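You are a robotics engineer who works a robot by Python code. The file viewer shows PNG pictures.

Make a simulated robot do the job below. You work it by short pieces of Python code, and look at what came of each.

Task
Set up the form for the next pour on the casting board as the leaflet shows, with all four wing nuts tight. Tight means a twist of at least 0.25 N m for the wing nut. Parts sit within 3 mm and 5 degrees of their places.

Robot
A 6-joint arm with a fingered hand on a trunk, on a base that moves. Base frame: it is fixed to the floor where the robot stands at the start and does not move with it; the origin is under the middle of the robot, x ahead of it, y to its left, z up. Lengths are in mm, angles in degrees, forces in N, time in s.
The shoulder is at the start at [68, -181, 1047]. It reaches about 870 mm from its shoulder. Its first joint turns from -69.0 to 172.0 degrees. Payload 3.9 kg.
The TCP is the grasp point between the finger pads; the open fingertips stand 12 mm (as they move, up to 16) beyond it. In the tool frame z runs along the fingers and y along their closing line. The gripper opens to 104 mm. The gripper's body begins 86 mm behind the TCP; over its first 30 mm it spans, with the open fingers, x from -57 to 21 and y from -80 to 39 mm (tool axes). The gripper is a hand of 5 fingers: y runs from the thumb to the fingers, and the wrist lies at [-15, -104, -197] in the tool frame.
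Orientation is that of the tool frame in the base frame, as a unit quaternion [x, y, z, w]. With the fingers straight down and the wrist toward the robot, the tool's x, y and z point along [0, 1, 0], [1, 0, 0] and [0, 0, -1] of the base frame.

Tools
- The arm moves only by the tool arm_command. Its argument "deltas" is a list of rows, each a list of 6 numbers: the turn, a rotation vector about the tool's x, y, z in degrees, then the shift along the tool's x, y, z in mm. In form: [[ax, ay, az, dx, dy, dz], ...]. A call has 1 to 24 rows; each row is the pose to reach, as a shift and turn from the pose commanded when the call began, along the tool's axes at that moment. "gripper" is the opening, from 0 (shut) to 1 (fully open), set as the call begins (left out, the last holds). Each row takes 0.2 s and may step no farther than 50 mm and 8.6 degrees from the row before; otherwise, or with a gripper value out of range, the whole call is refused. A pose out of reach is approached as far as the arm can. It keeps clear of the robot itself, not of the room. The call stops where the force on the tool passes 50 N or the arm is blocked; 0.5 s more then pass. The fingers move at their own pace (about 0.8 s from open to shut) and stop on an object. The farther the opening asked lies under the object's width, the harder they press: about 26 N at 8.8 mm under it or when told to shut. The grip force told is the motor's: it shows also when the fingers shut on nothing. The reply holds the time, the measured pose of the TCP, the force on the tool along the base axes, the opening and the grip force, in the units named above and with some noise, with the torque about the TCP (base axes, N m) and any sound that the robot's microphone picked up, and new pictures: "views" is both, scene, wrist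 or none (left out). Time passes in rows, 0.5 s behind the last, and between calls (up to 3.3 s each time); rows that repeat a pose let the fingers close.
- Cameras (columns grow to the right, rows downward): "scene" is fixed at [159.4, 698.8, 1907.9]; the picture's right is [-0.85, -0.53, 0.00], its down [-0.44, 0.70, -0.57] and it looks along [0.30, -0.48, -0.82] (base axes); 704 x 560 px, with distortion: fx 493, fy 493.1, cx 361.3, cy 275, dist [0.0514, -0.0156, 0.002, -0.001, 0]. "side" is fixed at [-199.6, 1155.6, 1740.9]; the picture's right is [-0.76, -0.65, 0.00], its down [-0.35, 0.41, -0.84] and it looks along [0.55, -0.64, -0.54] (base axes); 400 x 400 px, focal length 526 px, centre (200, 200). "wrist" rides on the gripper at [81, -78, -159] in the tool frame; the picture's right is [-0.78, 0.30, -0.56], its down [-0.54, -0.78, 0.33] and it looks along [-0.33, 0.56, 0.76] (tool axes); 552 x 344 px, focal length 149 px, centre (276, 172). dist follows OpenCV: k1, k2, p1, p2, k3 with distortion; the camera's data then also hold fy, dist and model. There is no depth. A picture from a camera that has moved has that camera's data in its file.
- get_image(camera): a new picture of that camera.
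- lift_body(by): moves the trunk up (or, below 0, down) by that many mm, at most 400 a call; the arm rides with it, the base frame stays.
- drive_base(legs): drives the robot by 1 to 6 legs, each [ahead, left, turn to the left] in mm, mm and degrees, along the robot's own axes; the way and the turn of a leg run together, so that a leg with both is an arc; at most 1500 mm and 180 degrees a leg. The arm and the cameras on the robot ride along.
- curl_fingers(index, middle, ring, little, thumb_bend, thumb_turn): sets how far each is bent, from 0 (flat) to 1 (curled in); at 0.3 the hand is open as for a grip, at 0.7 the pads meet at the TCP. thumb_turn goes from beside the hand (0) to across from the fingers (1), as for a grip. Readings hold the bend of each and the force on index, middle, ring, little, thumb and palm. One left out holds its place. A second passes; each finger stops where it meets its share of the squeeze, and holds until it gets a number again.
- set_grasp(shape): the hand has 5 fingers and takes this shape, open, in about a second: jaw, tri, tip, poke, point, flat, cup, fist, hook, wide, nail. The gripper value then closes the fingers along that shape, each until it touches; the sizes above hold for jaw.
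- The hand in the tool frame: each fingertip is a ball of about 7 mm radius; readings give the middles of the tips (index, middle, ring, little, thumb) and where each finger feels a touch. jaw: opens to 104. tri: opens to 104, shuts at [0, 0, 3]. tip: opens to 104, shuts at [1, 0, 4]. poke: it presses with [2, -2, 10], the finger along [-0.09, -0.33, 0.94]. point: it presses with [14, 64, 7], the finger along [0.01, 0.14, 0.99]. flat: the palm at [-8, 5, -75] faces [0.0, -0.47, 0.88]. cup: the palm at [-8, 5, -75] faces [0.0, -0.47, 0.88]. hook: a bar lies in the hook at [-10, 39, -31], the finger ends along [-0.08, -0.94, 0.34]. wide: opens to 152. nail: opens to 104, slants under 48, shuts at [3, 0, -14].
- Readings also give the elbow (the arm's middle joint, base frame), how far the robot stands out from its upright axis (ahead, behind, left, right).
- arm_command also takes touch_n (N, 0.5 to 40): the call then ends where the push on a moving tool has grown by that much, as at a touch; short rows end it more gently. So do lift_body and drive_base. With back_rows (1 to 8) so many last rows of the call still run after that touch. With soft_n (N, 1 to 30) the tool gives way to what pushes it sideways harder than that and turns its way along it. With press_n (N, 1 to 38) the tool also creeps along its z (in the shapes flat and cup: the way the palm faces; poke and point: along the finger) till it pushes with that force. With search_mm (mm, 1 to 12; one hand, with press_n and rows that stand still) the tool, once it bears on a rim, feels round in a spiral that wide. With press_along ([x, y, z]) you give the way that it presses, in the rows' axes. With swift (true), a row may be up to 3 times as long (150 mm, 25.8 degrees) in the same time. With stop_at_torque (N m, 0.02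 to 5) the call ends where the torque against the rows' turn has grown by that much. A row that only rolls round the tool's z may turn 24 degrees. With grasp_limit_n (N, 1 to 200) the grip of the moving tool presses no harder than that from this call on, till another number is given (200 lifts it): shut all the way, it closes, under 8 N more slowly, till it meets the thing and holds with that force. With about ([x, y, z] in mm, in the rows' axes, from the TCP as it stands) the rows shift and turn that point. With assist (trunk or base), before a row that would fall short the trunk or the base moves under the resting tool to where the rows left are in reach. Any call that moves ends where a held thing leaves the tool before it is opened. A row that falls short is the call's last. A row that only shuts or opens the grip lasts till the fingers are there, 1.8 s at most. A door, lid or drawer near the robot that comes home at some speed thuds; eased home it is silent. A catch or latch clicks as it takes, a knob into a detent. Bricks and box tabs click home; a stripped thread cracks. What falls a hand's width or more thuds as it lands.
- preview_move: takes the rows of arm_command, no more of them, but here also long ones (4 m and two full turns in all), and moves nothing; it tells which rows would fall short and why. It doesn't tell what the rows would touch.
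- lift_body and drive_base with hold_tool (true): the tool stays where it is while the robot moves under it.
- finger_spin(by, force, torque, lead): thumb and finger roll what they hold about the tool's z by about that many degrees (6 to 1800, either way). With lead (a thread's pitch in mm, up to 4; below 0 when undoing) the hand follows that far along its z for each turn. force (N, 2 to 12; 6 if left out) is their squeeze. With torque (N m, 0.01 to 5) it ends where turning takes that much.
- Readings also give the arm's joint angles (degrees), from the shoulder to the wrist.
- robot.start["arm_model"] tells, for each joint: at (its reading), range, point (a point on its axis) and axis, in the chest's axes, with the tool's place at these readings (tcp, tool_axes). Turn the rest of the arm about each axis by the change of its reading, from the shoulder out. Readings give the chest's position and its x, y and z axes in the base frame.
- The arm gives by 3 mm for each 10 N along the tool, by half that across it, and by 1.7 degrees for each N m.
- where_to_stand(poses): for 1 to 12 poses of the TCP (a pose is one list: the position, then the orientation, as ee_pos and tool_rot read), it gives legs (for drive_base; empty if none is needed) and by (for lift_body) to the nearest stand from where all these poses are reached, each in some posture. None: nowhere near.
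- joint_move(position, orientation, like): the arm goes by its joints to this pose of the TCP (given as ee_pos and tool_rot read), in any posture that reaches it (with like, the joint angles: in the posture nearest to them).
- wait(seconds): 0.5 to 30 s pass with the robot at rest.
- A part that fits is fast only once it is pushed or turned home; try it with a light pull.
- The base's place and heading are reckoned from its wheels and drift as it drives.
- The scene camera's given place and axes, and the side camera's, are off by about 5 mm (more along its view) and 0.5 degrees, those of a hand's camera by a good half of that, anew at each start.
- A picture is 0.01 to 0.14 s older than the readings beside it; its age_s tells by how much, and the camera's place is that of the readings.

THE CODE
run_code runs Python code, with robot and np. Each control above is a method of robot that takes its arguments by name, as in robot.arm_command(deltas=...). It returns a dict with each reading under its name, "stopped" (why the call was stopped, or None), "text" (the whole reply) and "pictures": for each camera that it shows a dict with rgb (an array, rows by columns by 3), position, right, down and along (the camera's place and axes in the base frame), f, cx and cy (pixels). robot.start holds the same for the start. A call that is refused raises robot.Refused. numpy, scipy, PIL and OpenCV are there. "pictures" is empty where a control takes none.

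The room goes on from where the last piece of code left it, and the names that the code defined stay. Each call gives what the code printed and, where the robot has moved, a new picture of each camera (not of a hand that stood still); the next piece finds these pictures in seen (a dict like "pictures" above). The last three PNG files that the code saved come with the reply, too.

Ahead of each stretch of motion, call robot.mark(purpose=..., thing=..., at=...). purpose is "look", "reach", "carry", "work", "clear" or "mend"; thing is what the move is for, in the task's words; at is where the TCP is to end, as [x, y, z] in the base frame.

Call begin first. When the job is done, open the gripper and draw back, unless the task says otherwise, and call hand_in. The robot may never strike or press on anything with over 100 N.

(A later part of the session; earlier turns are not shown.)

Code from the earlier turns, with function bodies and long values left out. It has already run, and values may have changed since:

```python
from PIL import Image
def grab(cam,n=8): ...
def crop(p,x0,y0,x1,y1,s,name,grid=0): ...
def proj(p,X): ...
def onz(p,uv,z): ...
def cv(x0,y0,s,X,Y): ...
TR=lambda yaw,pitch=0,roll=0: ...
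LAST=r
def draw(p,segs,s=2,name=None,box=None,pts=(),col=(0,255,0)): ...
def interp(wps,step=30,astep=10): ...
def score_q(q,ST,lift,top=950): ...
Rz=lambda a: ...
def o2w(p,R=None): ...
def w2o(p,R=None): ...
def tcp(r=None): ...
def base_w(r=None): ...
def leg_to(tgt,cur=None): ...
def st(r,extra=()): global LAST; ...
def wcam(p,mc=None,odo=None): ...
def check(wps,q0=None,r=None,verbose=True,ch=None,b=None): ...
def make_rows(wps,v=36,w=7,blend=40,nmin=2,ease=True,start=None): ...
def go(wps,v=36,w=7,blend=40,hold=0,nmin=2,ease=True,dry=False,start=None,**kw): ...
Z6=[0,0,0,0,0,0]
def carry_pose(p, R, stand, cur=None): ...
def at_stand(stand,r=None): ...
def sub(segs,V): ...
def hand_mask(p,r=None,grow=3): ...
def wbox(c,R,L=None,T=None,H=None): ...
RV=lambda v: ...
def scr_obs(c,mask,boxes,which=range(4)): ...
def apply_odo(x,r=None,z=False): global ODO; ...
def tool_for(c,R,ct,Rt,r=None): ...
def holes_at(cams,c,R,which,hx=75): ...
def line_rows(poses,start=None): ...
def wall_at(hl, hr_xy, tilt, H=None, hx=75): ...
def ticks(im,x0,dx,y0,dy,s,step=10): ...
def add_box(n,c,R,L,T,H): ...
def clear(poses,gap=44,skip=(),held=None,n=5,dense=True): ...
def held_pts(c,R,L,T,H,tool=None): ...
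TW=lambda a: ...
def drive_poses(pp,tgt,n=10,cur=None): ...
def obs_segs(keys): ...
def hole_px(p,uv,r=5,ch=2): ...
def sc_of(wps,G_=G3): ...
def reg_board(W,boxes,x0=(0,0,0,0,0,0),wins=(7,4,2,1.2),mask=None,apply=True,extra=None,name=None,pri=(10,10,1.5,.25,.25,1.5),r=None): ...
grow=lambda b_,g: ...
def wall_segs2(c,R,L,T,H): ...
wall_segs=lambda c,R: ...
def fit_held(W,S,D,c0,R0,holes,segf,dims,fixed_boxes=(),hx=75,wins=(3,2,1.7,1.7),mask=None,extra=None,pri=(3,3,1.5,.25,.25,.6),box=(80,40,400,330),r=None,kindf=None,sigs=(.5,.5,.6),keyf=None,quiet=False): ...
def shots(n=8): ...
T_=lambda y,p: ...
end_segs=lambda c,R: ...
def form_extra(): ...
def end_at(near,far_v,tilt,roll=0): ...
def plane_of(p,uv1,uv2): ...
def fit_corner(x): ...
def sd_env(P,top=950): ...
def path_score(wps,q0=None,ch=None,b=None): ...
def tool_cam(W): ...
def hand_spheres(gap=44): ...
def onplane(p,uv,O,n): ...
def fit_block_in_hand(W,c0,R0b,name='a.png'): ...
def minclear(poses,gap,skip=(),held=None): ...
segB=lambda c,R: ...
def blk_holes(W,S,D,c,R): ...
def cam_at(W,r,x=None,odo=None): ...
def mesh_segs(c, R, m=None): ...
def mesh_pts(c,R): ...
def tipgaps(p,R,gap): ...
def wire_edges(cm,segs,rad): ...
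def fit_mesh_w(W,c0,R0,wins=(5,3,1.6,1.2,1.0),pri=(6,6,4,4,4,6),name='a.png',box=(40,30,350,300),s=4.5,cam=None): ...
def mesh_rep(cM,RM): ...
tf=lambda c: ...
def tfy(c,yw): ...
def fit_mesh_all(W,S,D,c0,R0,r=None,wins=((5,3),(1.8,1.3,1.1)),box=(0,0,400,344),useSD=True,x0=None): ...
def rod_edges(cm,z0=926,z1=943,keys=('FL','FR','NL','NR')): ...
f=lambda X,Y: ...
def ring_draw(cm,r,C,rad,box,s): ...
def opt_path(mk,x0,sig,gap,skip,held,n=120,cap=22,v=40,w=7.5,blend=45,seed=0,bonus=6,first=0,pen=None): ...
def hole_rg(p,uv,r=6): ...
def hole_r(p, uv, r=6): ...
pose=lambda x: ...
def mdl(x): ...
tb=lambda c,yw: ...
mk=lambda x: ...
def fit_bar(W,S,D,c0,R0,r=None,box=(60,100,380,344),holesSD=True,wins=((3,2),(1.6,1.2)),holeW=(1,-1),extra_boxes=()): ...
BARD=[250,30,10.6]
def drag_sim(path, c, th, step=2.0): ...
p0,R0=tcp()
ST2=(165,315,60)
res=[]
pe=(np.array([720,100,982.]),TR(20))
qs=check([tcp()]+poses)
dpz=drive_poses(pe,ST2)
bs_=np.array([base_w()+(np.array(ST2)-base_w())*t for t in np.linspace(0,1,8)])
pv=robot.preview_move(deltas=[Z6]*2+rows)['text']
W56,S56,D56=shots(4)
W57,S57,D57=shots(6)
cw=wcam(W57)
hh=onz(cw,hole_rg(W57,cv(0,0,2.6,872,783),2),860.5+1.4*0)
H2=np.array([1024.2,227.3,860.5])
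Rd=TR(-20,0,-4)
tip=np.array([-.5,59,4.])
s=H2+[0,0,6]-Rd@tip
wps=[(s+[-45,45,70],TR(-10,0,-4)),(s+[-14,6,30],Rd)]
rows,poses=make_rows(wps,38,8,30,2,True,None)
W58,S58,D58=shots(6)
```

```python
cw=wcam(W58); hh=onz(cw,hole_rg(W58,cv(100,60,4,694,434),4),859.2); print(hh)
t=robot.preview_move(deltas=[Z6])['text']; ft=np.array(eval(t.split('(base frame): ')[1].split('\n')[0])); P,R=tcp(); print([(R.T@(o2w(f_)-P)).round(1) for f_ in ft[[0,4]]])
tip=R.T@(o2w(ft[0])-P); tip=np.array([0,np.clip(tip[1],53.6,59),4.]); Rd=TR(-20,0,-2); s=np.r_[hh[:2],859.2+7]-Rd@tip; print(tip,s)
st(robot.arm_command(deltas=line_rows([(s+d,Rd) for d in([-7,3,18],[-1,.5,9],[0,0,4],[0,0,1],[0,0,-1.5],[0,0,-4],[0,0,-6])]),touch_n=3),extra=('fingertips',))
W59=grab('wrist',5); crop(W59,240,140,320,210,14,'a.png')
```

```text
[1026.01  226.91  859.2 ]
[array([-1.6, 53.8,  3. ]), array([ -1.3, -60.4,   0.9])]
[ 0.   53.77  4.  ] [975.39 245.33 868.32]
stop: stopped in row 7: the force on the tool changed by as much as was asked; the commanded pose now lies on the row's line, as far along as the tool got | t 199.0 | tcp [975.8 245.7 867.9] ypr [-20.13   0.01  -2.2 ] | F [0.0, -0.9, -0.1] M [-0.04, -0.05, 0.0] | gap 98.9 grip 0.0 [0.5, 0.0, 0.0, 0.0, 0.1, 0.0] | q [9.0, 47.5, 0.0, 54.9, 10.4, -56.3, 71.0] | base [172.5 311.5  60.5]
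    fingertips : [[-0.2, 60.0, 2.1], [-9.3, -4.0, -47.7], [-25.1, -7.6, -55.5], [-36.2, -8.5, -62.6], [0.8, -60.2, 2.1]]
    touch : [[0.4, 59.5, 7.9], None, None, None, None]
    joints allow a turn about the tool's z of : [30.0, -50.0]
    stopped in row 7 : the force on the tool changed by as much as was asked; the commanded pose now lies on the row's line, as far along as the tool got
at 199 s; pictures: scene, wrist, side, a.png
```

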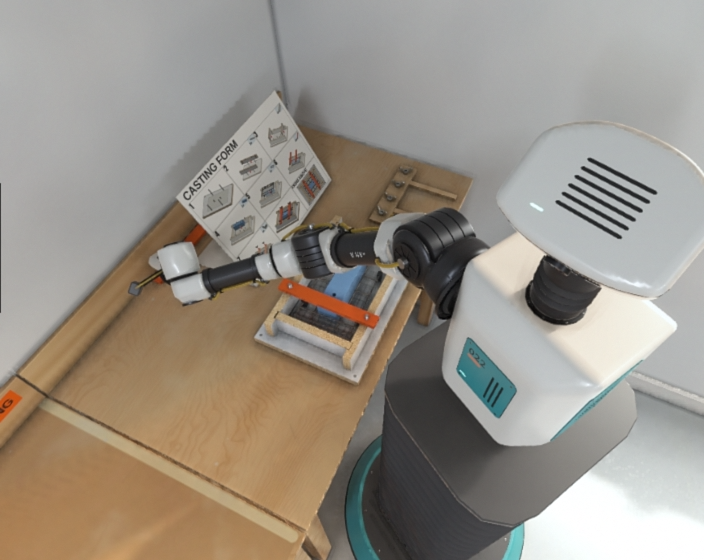

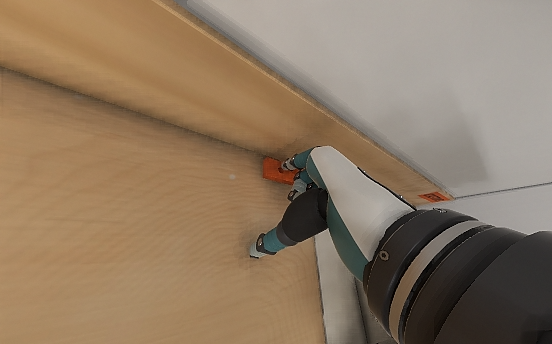

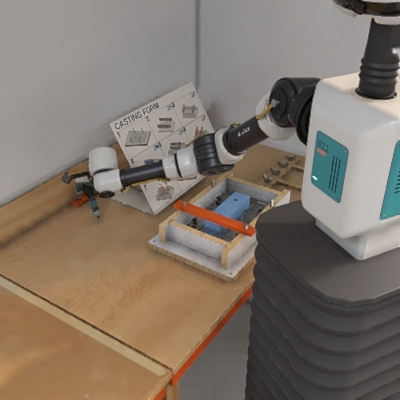

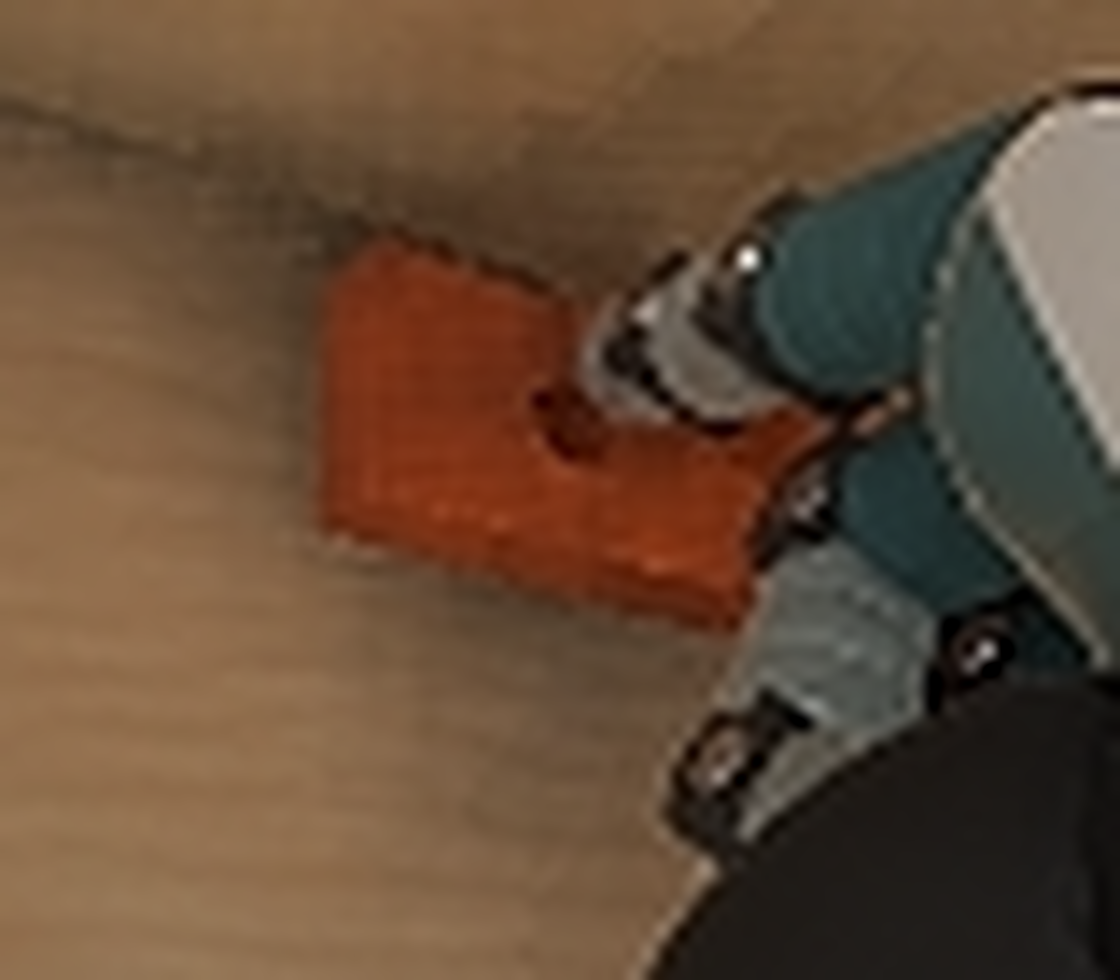

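```python
P,R=tcp(); tip=np.array([0,60,4.]); T0=P+R@tip; Re=TR(-3,0,-2); E=np.array([958,394,T0[2]])
us=[.02,.07,.16,.27,.38,.49,.60,.71,.82,.91,.97,1]
poses=[]
for u in us:
    Ru=TR(-20+17*u,0,-2); Tu=T0+(E-T0)*u+np.array([-4,0,0])*min(1,u/.07)*(1-u); poses.append((Tu-Ru@tip,Ru))
check([tcp()]+poses); clear(poses,gap=100,skip=('bar2',))
robot.mark(purpose='work',thing='second clamp bar',at=w2o(poses[-1][0]).tolist())
st(robot.arm_command(deltas=line_rows(poses),press_n=3),extra=('fingertips',))
W60,S60,D60=shots(6); crop(W60,150,80,400,300,5,'a.png'); Image.fromarray(np.hstack([crop(S60,90,210,240,350,6,None),crop(D60,20,130,170,270,6,None)])).save('b.png')
```

```text
check: joint margin 38, self 132 mm, room 52 mm, |q6| 56 end q [ 11.  35.  71.   0. -63.  62.]
  clear: [('back', 5, [6, 64, -24]), ('table', 6, [0, -58, 3]), ('roomB', 20, [6, 64, -24]), ('stand', 50, [-43, 58, -13]), ('leaflet', 57, [-41, -40, -124])]
stop: None | t 202.0 | tcp [896.3 396.2 859.2] ypr [-2.67  0.03 -1.38] | F [0.0, -1.5, 1.7] M [-0.03, 0.16, 0.05] | gap 91.6 grip 0.1 [0.0, 0.0, 0.0, 0.1, 2.5, 0.1] | q [10.8, 34.5, 0.0, 69.9, 0.3, -62.5, 61.8] | base [172.5 311.5  60.5]
    fingertips : [[-0.7, 57.4, 2.0], [-9.3, -4.0, -47.7], [-25.1, -7.6, -55.5], [-36.2, -8.5, -62.6], [-0.8, -60.4, 1.3]]
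    touch : [None, None, None, None, [-1.5, -60.7, 7.2]]
    joints allow a turn about the tool's z of : [60.0, -90.0]
at 206 s; pictures: scene, wrist, side, a.png, b.png
```

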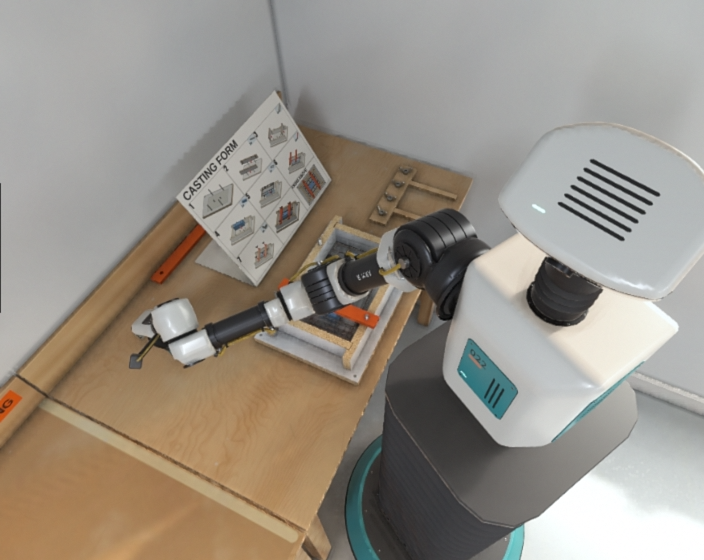

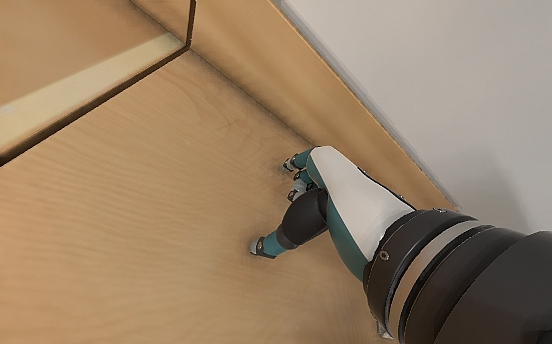

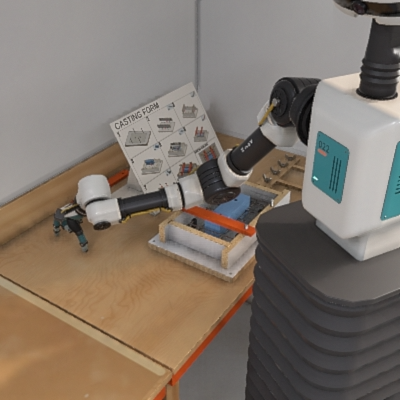

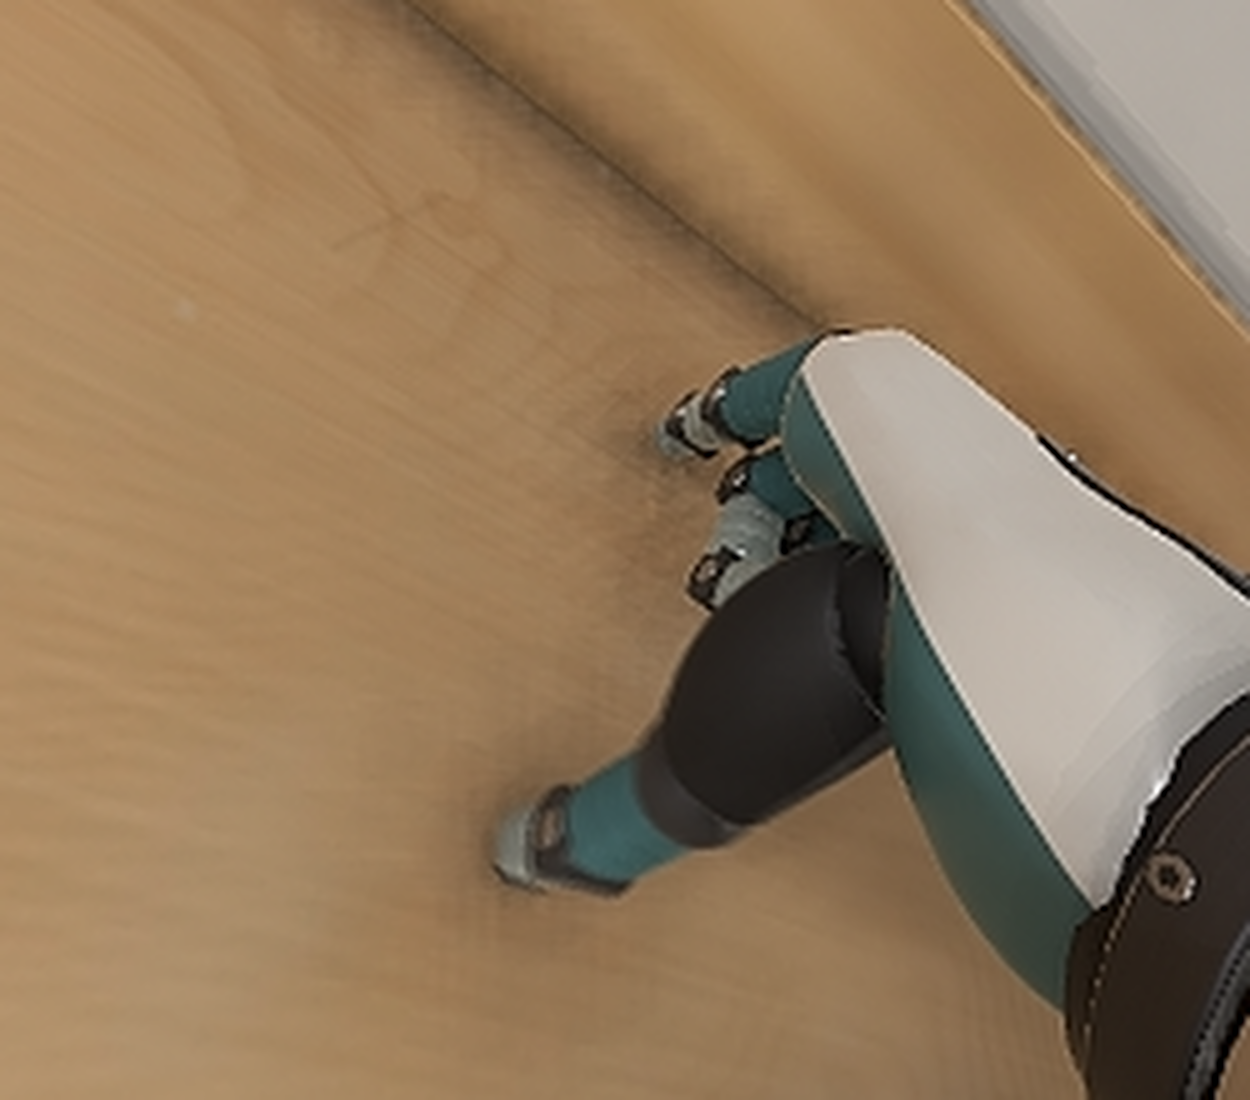

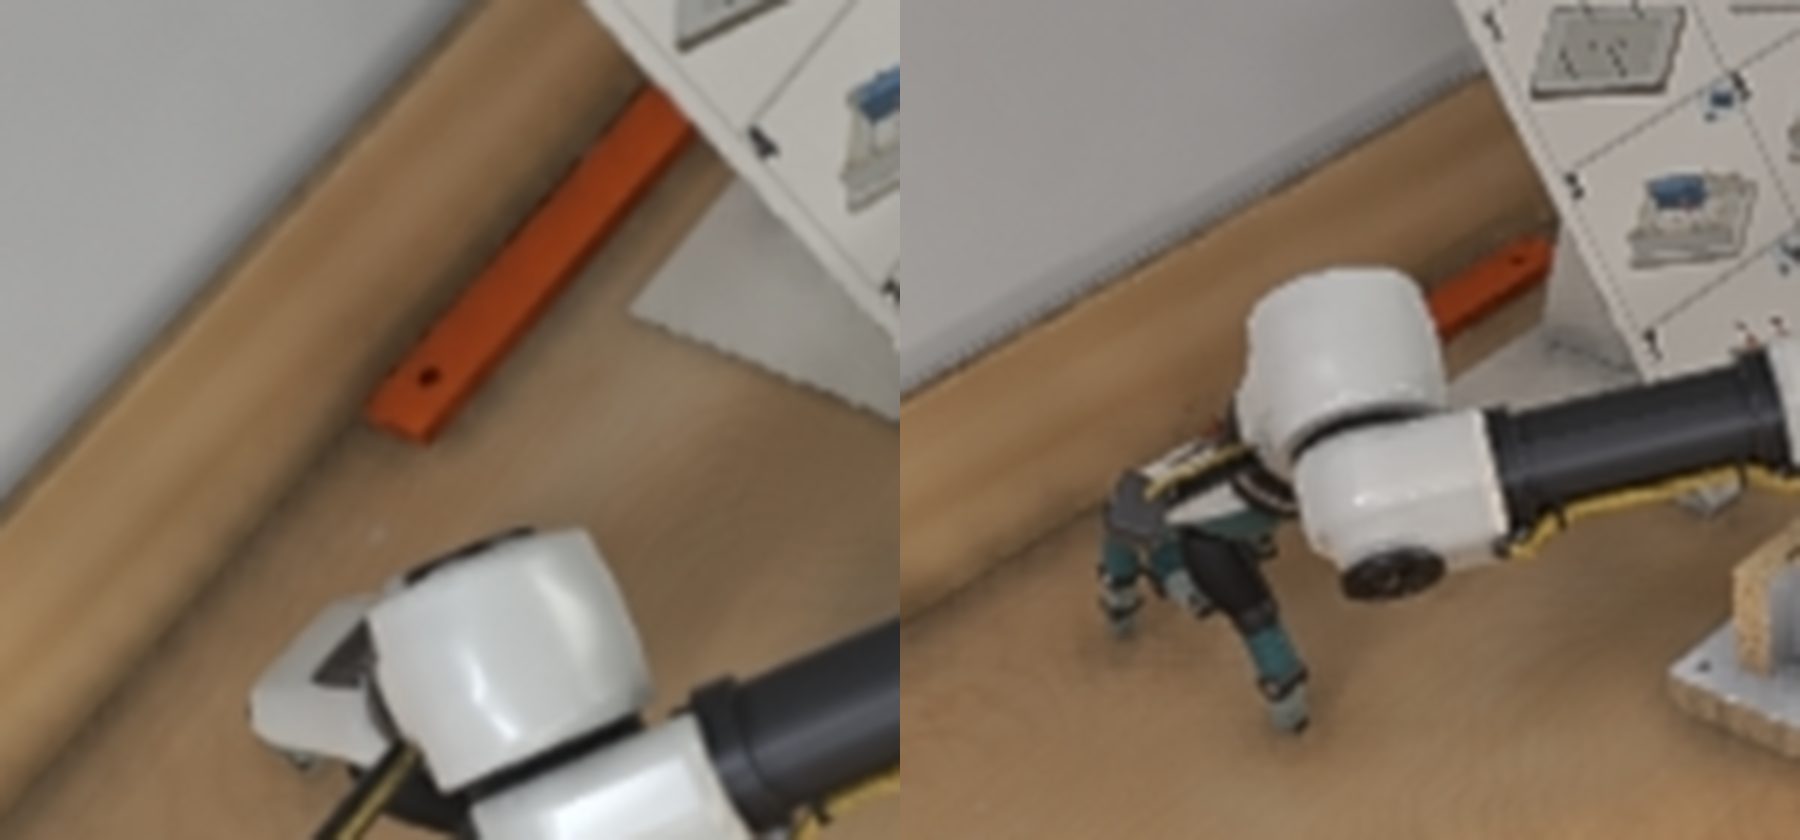

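```python
P,R=tcp(); Rd=TR(-20,0,0); tip=np.array([-.3,58.,8.]); hole=np.array([1025.0,227.0,859.6]); s=hole-Rd@tip; print(s)
wps=[(P+[8,-20,22],TR(-5,0,-1)),(s+[-6,12,16],Rd),(s+[0,0,6],Rd)]
rows,poses=make_rows(wps,34,7,20,2,True,None); check([tcp()]+poses+[(s+[0,0,-6],Rd)]); clear(poses,gap=100,skip=('bar2',))
robot.mark(purpose='mend',thing='second clamp bar',at=w2o(s).tolist())
go(wps,v=34,blend=20,hold=1); print(LAST['fingertips'])
W61=grab('wrist',6); cw=wcam(W61); crop(W61,240,140,320,210,14,'a.png'); P,R=tcp()
t=robot.preview_move(deltas=[Z6])['text']; ft=np.array(eval(t.split('(base frame): ')[1].split('\n')[0])); print(o2w(ft[0]),proj(cw,hole),onz(cw,hole_rg(W61,proj(cw,hole)[0],3),859.6))
```

```text
[970.6  247.12 867.6 ]
  check: joint margin 36, self 130 mm, room 48 mm, |q6| 56 end q [ 12.  47.  51.  12. -56.  68.]
  clear: [('back', 6, [6, 64, -24]), ('table', 10, [0, -58, 3]), ('roomB', 22, [6, 64, -24]), ('stand', 49, [-43, 58, -13]), ('leaflet', 54, [-41, -40, -124])]
  check: joint margin 40, self 130 mm, room 48 mm, |q6| 58 end q [ 10.  48.  55.  14. -58.  68.]
stop: None | t 207.8 | tcp [971.9 246.  873.3] ypr [-19.95   0.11  -0.23] | F [0.1, -0.2, 0.7] M [0.04, 0.0, 0.02] | gap 93.3 grip 0.0 [0.0, 0.1, 0.0, 0.0, 0.1, 0.1] | q [8.1, 48.7, 0.0, 57.1, 13.9, -58.4, 69.9] | base [172.5 311.5  60.5]
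    joints allow a turn about the tool's z of : [30.0, -50.0]
[[-0.7, 57.4, 2.0], [-9.3, -4.0, -47.7], [-25.1, -7.6, -55.5], [-36.2, -8.5, -62.6], [0.8, -59.7, 2.2]]
[1024.29  225.78  871.  ] [[279.91 168.89]] [1034.02  213.68  859.6 ]
at 210 s; pictures: scene, wrist, side, a.png
```

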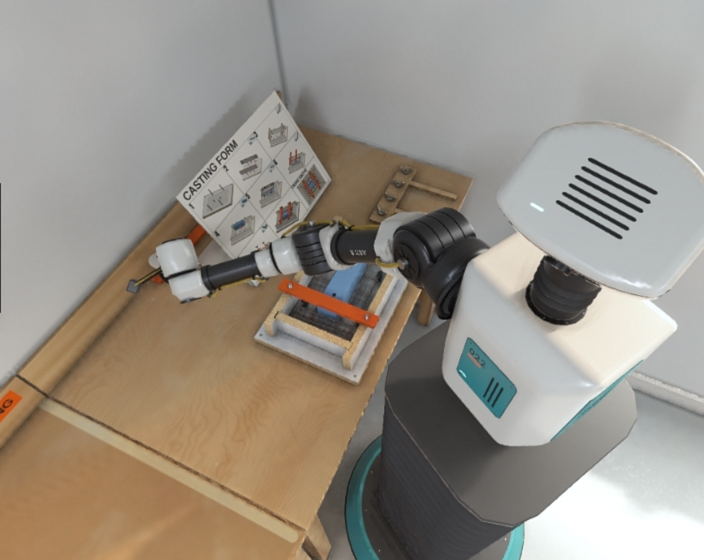

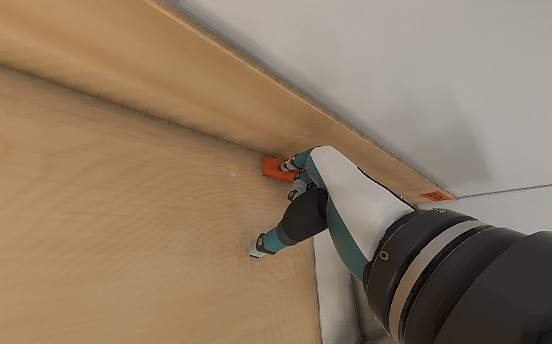

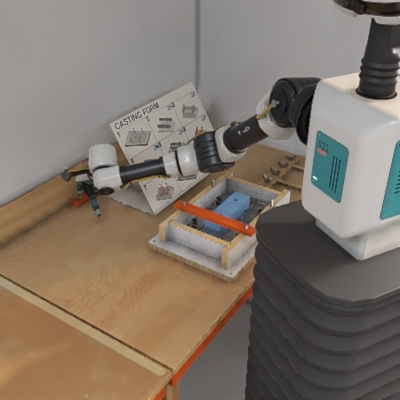

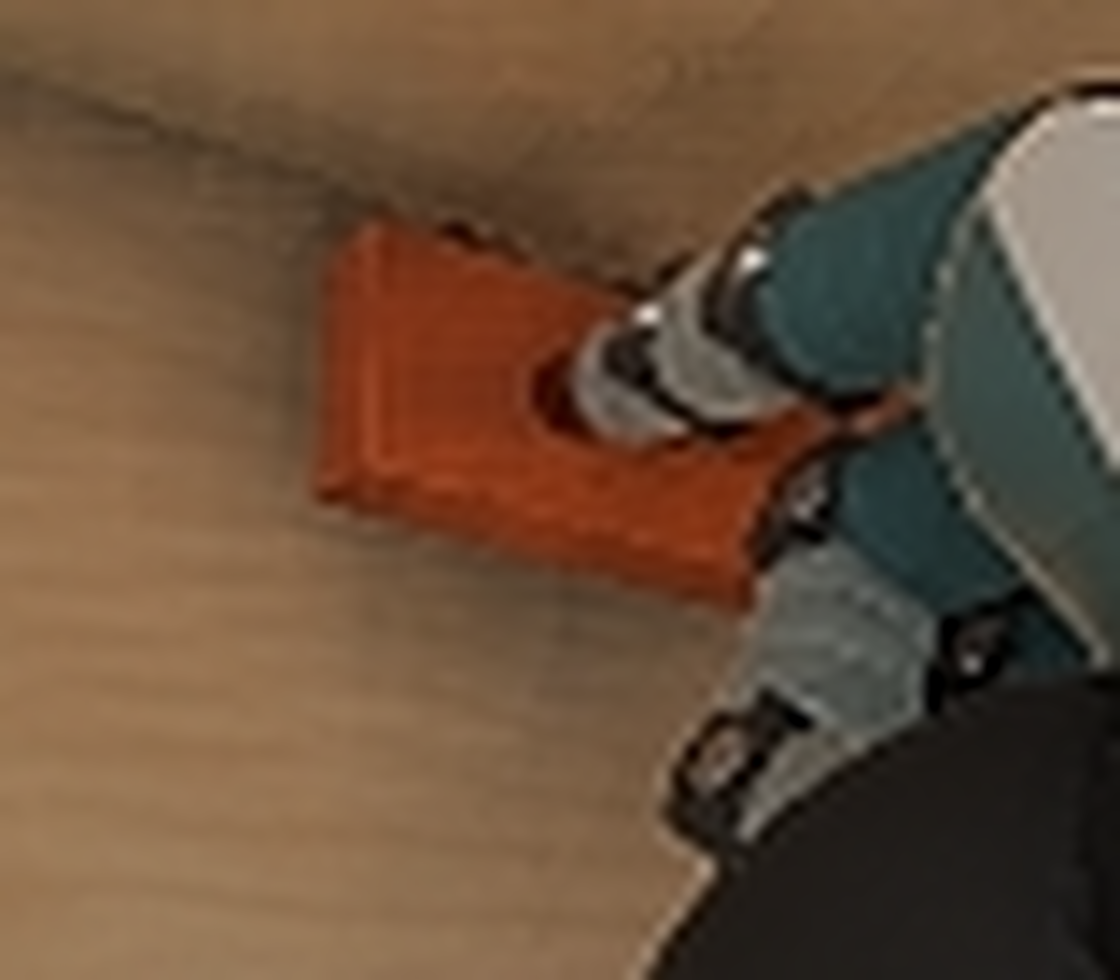

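```python
P,R=tcp()
st(robot.arm_command(deltas=line_rows([(P+[.8,1.1,-d],R) for d in(4,7,9.5,11,11,11)]),touch_n=9),extra=('fingertips',))
W62=grab('wrist',6); crop(W62,240,140,320,210,14,'a.png')
```

```text
stop: None | t 213.4 | tcp [973.  247.9 867.1] ypr [-19.95   0.23  -1.36] | F [-1.4, -1.0, 7.2] M [-0.13, -0.39, -0.02] | gap 99.0 grip 0.0 [7.4, 0.1, 0.0, 0.1, 0.1, 0.0] | q [9.5, 47.3, 0.0, 54.4, 11.4, -56.3, 70.0] | base [172.5 311.5  60.5]
    mean force : [-2.93, 0.5, 7.52]
    fingertips : [[0.9, 59.7, 2.0], [-9.3, -4.0, -47.7], [-25.1, -7.6, -55.5], [-36.2, -8.5, -62.6], [0.8, -59.7, 2.2]]
    touch : [[1.7, 64.6, 6.0], None, None, None, None]
    joints allow a turn about the tool's z of : [30.0, -50.0]
at 213 s; pictures: scene, wrist, side, a.png
```

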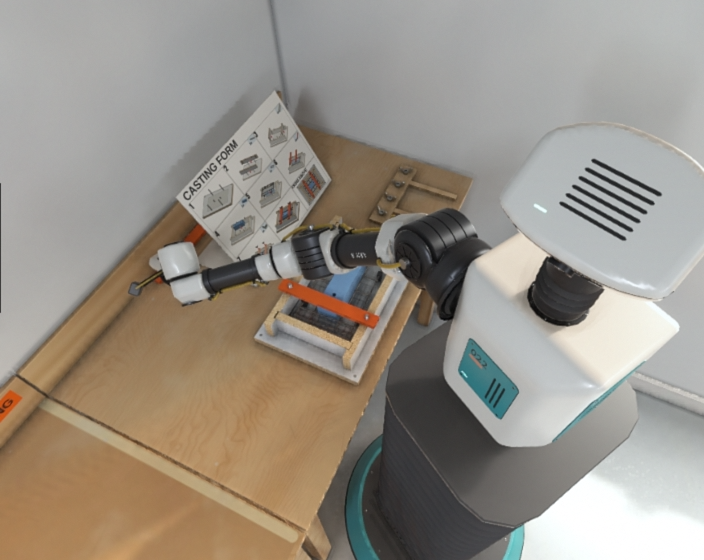

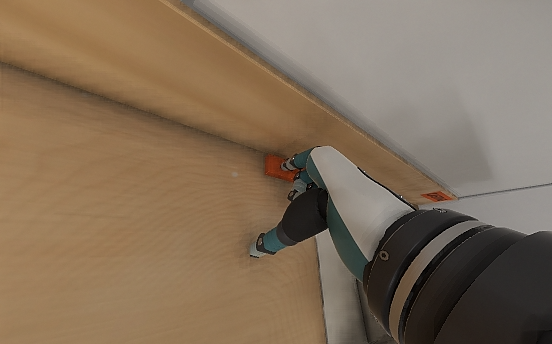

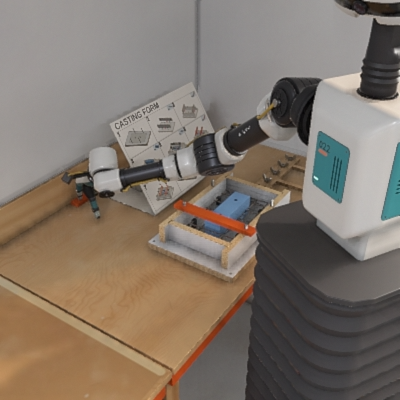

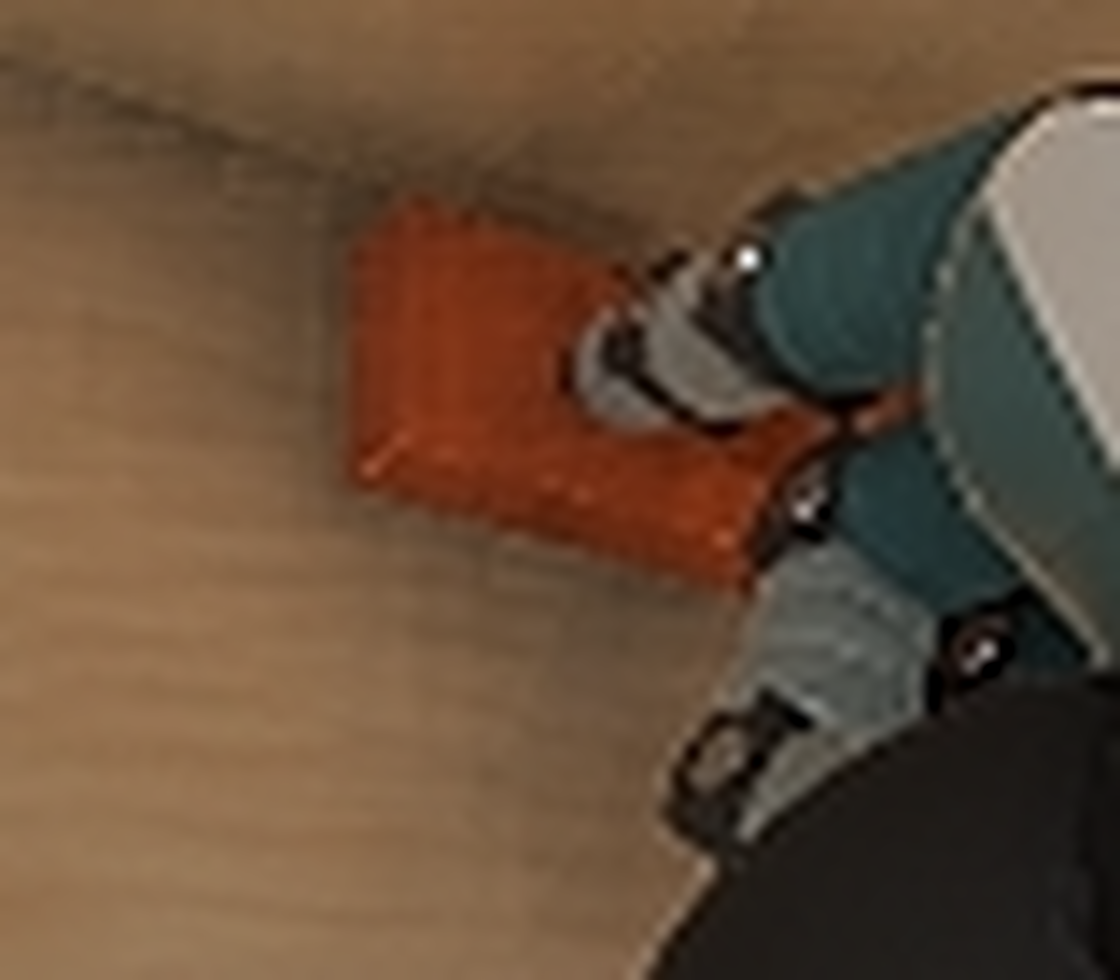

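```python
P,R=tcp(); tip=np.array([0.5,60,6.]); T0=P+R@tip; E=np.array([958,394,T0[2]]); Rd=R
def dpose(u): Ru=Rz(17*u)@Rd; return (T0+(E-T0)*u-Ru@tip,Ru)
robot.mark(purpose='work',thing='second clamp bar',at=w2o(dpose(1)[0]).tolist())
st(robot.arm_command(deltas=line_rows([dpose(u) for u in(.015,.045,.09,.14,.19,.23,.25)]),press_n=5),extra=('fingertips',))
W63,S63,D63=shots(4); Image.fromarray(np.hstack([crop(W63,240,140,320,210,10,None),crop(D63,45,150,145,250,7,None)])).save('a.png')
```

```text
stop: None | t 215.3 | tcp [954.4 283.5 870.4] ypr [-16.2    0.39  -1.84] | F [-0.6, -1.7, 7.1] M [-0.04, -0.38, -0.1] | gap 91.6 grip 0.1 [8.2, 0.0, 0.0, 0.0, 0.0, 0.1] | q [7.6, 45.6, 0.0, 61.8, 9.1, -59.6, 70.7] | base [172.5 311.5  60.5]
    fingertips : [[1.0, 50.2, 4.2], [-9.3, -4.0, -47.7], [-25.1, -7.6, -55.5], [-36.2, -8.5, -62.6], [0.8, -59.7, 2.2]]
    touch : [[2.7, 54.3, 10.3], None, None, None, None]
    joints allow a turn about the tool's z of : [40.0, -70.0]
at 218 s; pictures: scene, wrist, side, a.png
```

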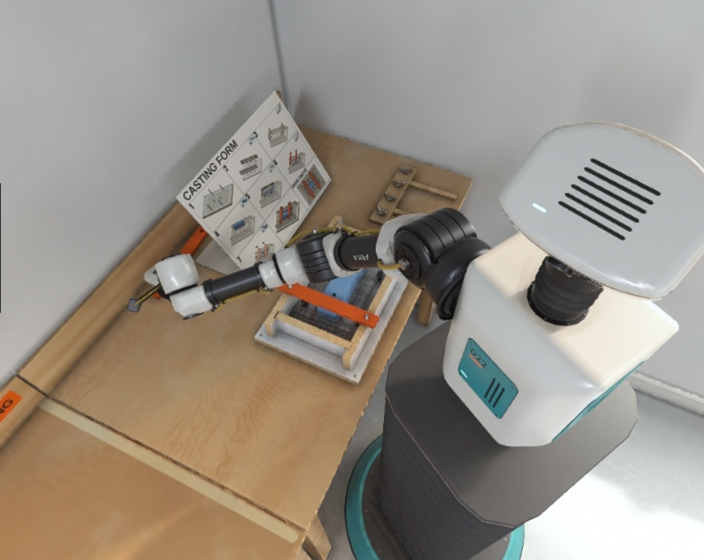

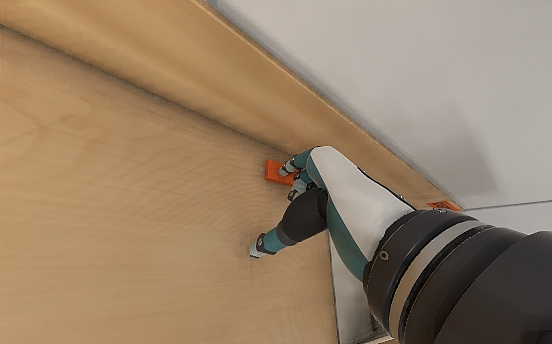

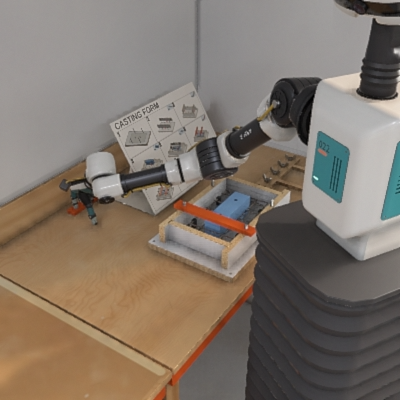

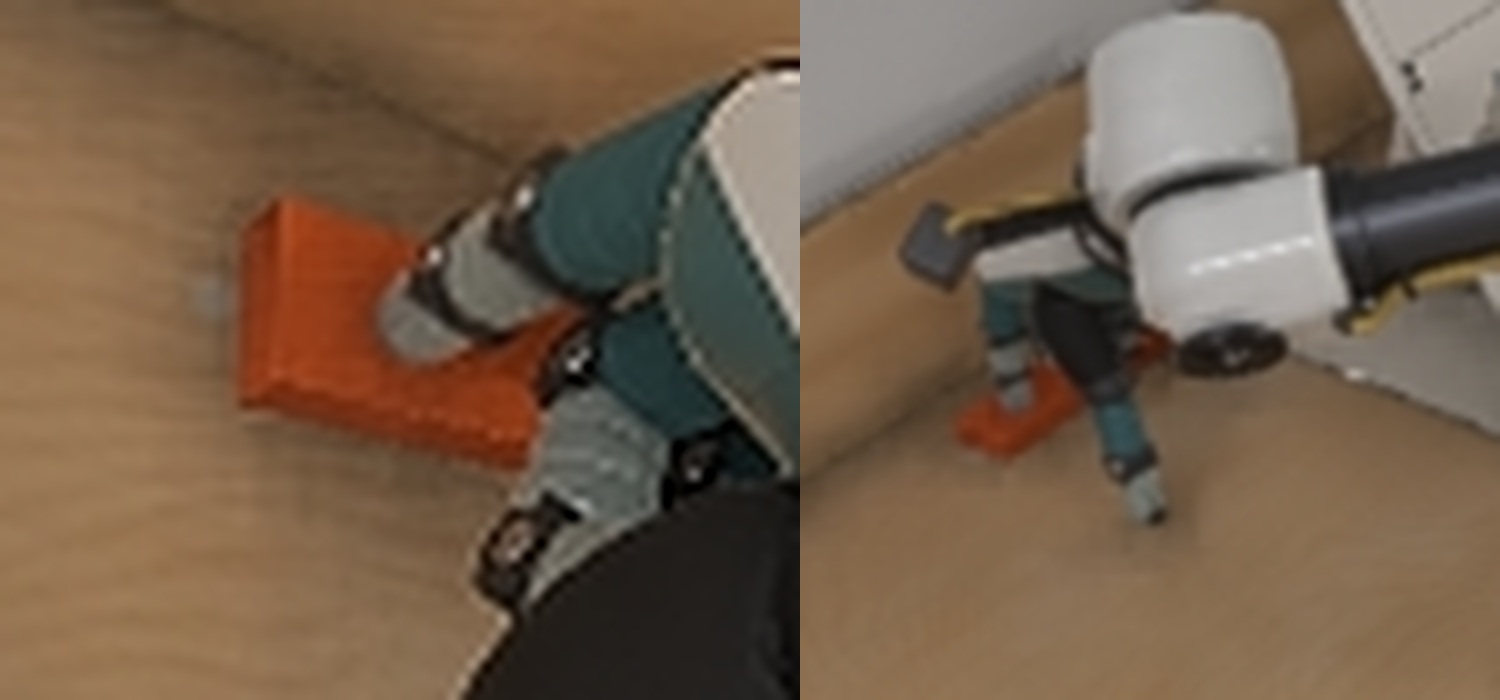

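```python
P,R=tcp(); tip=np.array([1,51,8.]); T0=P+R@tip; E=np.array([955,396,T0[2]]); Rd=R
def dpose(u): Ru=Rz(15*u)@Rd; return (T0+(E-T0)*u-Ru@tip,Ru)
poses=[dpose(u) for u in(.03,.1,.2,.31,.42,.53,.64,.75,.85,.93,.98,1)]; check([tcp()]+poses)
st(robot.arm_command(deltas=line_rows(poses),press_n=5),extra=('fingertips',))
W64,S64,D64=shots(6); Image.fromarray(np.hstack([crop(W64,220,120,340,225,6,None)[:600],crop(D64,30,150,150,250,6,None)])).save('a.png'); crop(S64,90,230,240,370,6,'b.png')
```

```text
check: joint margin 46, self 135 mm, room 55 mm, |q6| 59 end q [ 11.  36.  70.   2. -61.  60.]
stop: None | t 222.7 | tcp [902.6 396.  870.4] ypr [-1.12  0.77 -0.85] | F [0.4, -1.4, 5.6] M [0.03, -0.22, -0.07] | gap 91.0 grip 0.1 [5.7, 0.0, 0.0, 0.0, 0.0, 0.0] | q [10.9, 36.2, 0.0, 71.0, 3.6, -62.5, 59.8] | base [172.5 311.5  60.5]
    fingertips : [[1.0, 50.2, 4.2], [-9.3, -4.0, -47.7], [-25.1, -7.6, -55.5], [-36.2, -8.5, -62.6], [0.8, -59.7, 2.2]]
    touch : [[2.9, 52.4, 9.6], None, None, None, None]
    joints allow a turn about the tool's z of : [60.0, -90.0]
at 226 s; pictures: scene, wrist, side, a.png, b.png
```

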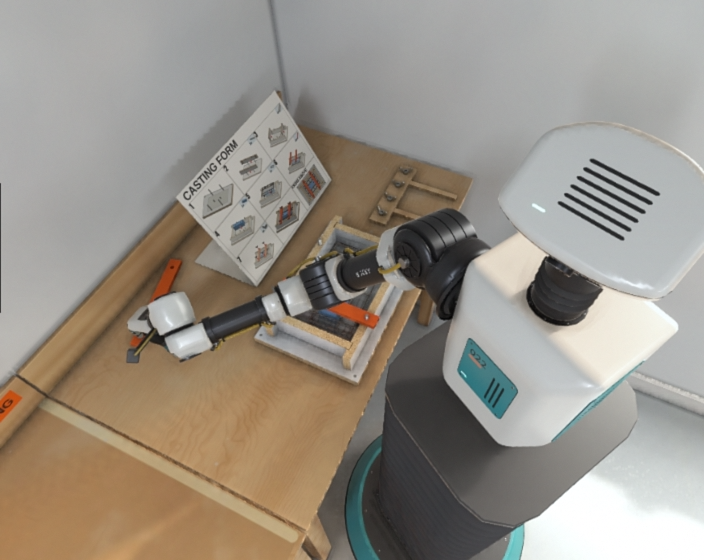

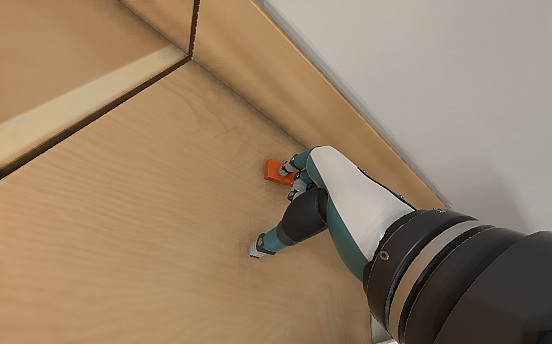

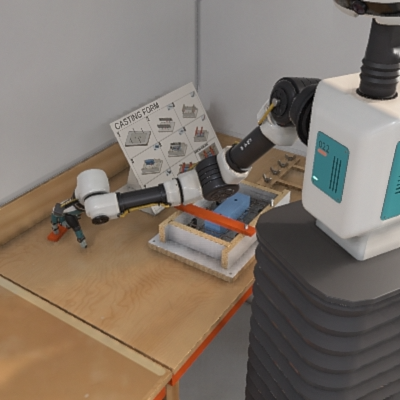

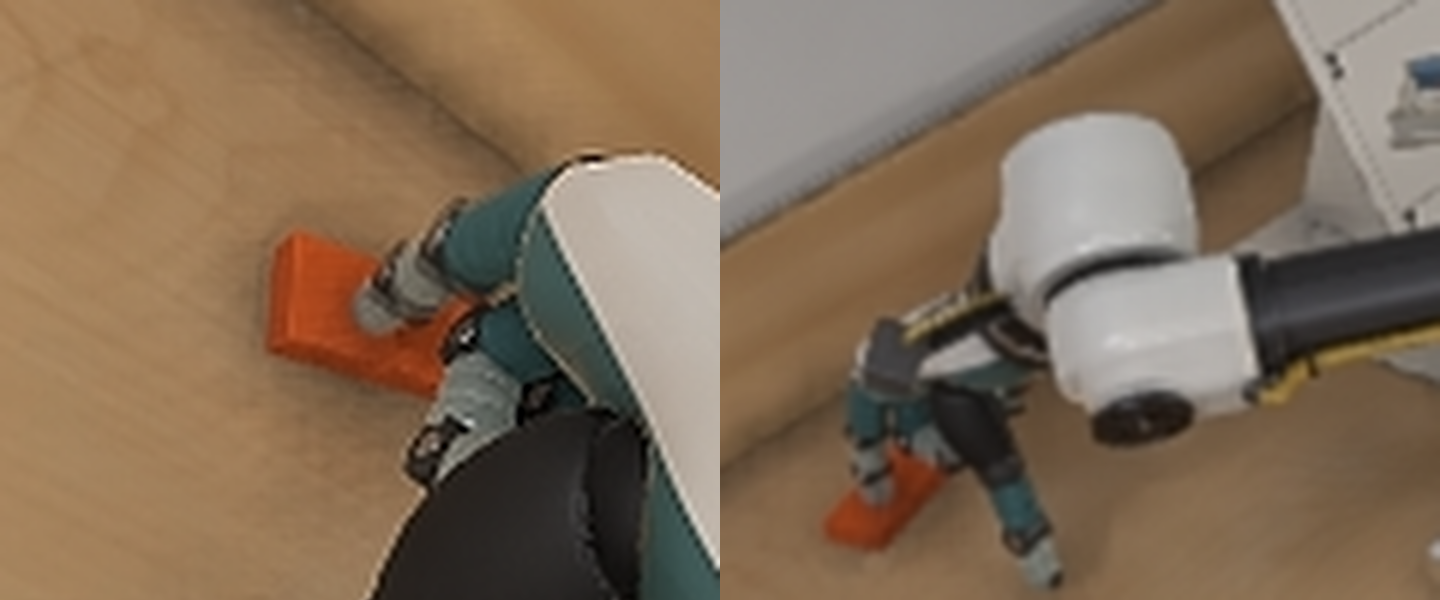

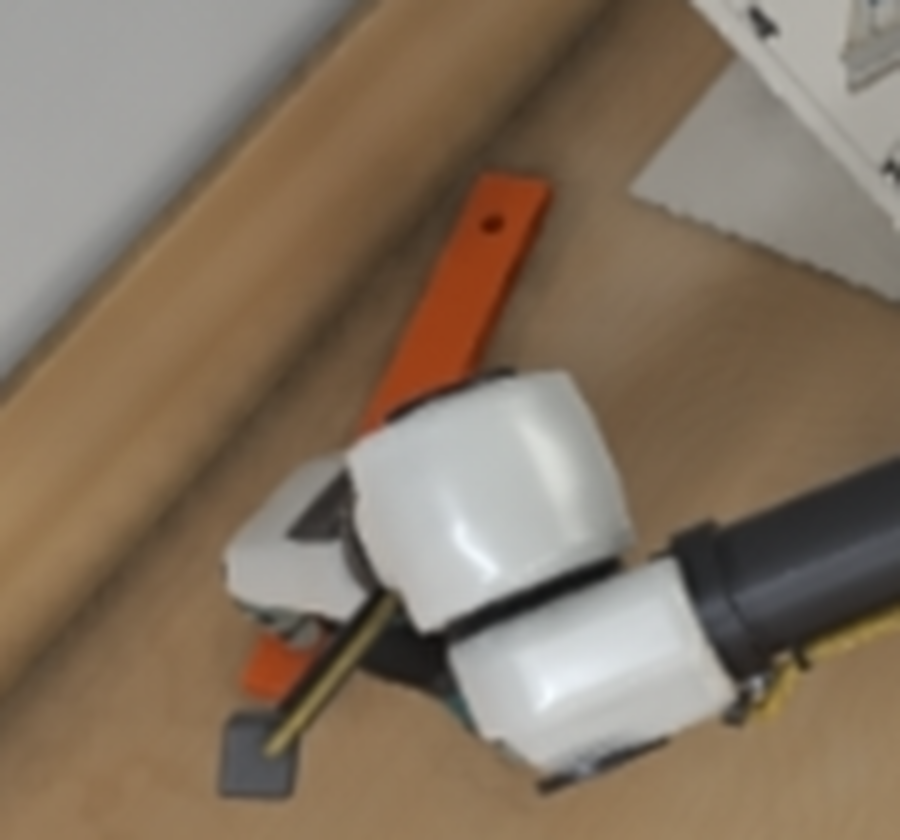

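```python
P,R=tcp(); hr=onz(S64,hole_rg(S64,cv(90,230,6,492,223),3),860.5); hl=P+R@[1,50.5,8]; ax=(hl-hr)[:2]; print(hr,hl,np.linalg.norm(ax)); th=np.degrees(np.arctan2(ax[1],ax[0])); b2c=np.r_[(hl+hr)[:2]/2,860.]; Rb2=Rz(th); add_box('bar2',b2c,Rb2,*BARD); Rk=TR(th-90); print(b2c,th)
hov=np.r_[b2c[:2],888.]+Rk@[0,.5,0]; check([tcp(),(P+[0,0,25],R),(hov,Rk),(hov-[0,0,27],Rk)]); clear([(hov,Rk),(hov-[0,0,27],Rk)],gap=40)
robot.mark(purpose='reach',thing='second clamp bar',at=w2o(hov-[0,0,26]).tolist())
st(robot.arm_command(deltas=line_rows([(P+[0,0,10],R),(P+[3,-8,22],R)])))
go([(hov+[0,0,4],Rk),(hov,Rk)],v=30,blend=10,gripper=0.41,hold=1); print(LAST['fingertips'])
W65,S65,D65=shots(6); draw(wcam(W65),obs_segs(['bar2']),5.5,'a.png',(110,110,350,300))
```

```text
[1012.52  201.78  860.5 ] [953.2  396.11 863.17] 203.18179138182052
[982.86 298.94 860.  ] 106.9753884197676
  check: joint margin 31, self 138 mm, room 49 mm, |q6| 41 end q [ 17.  48.  46.  36. -41.  17.]
  clear: [('table', 0, [-11, 28, 4]), ('back', 1, [-42, 44, -40]), ('bar2', 4, [0, -28, 3]), ('roomB', 16, [-42, 44, -40]), ('leaflet', 43, [-15, -104, -197])]
stop: None | t 227.6 | tcp [904.  389.9 889.2] ypr [-1.13  0.63 -0.36] | F [0.3, 0.1, 0.8] M [-0.02, 0.01, 0.04] | gap 92.4 grip 0.0 [0.0, 0.0, 0.0, 0.0, 0.1, 0.0] | q [9.2, 39.2, 0.0, 75.3, 7.2, -65.7, 59.9] | base [172.5 311.5  60.5]
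    joints allow a turn about the tool's z of : [70.0, -90.0]
  check: joint margin 40, self 147 mm, room 52 mm, |q6| 45 end q [ 13.  51.  55.  37. -45.  23.]
stop: None | t 229.5 | tcp [984.6 297.  887.4] ypr [16.95 -0.03  0.25] | F [-0.3, 0.3, 0.2] M [0.01, 0.02, -0.01] | gap 42.1 grip 0.1 [0.0, 0.0, 0.1, 0.0, 0.1, 0.0] | q [11.4, 51.7, 0.0, 56.1, 36.8, -45.2, 23.9] | base [172.5 311.5  60.5]
    joints allow a turn about the tool's z of : [60.0, -20.0]
[[0.0, 28.0, 4.1], [-7.3, -4.5, -47.3], [-25.1, -7.6, -55.5], [-36.1, -7.5, -62.7], [0.3, -28.6, 2.6]]
at 229 s; pictures: scene, wrist, side, a.png
```

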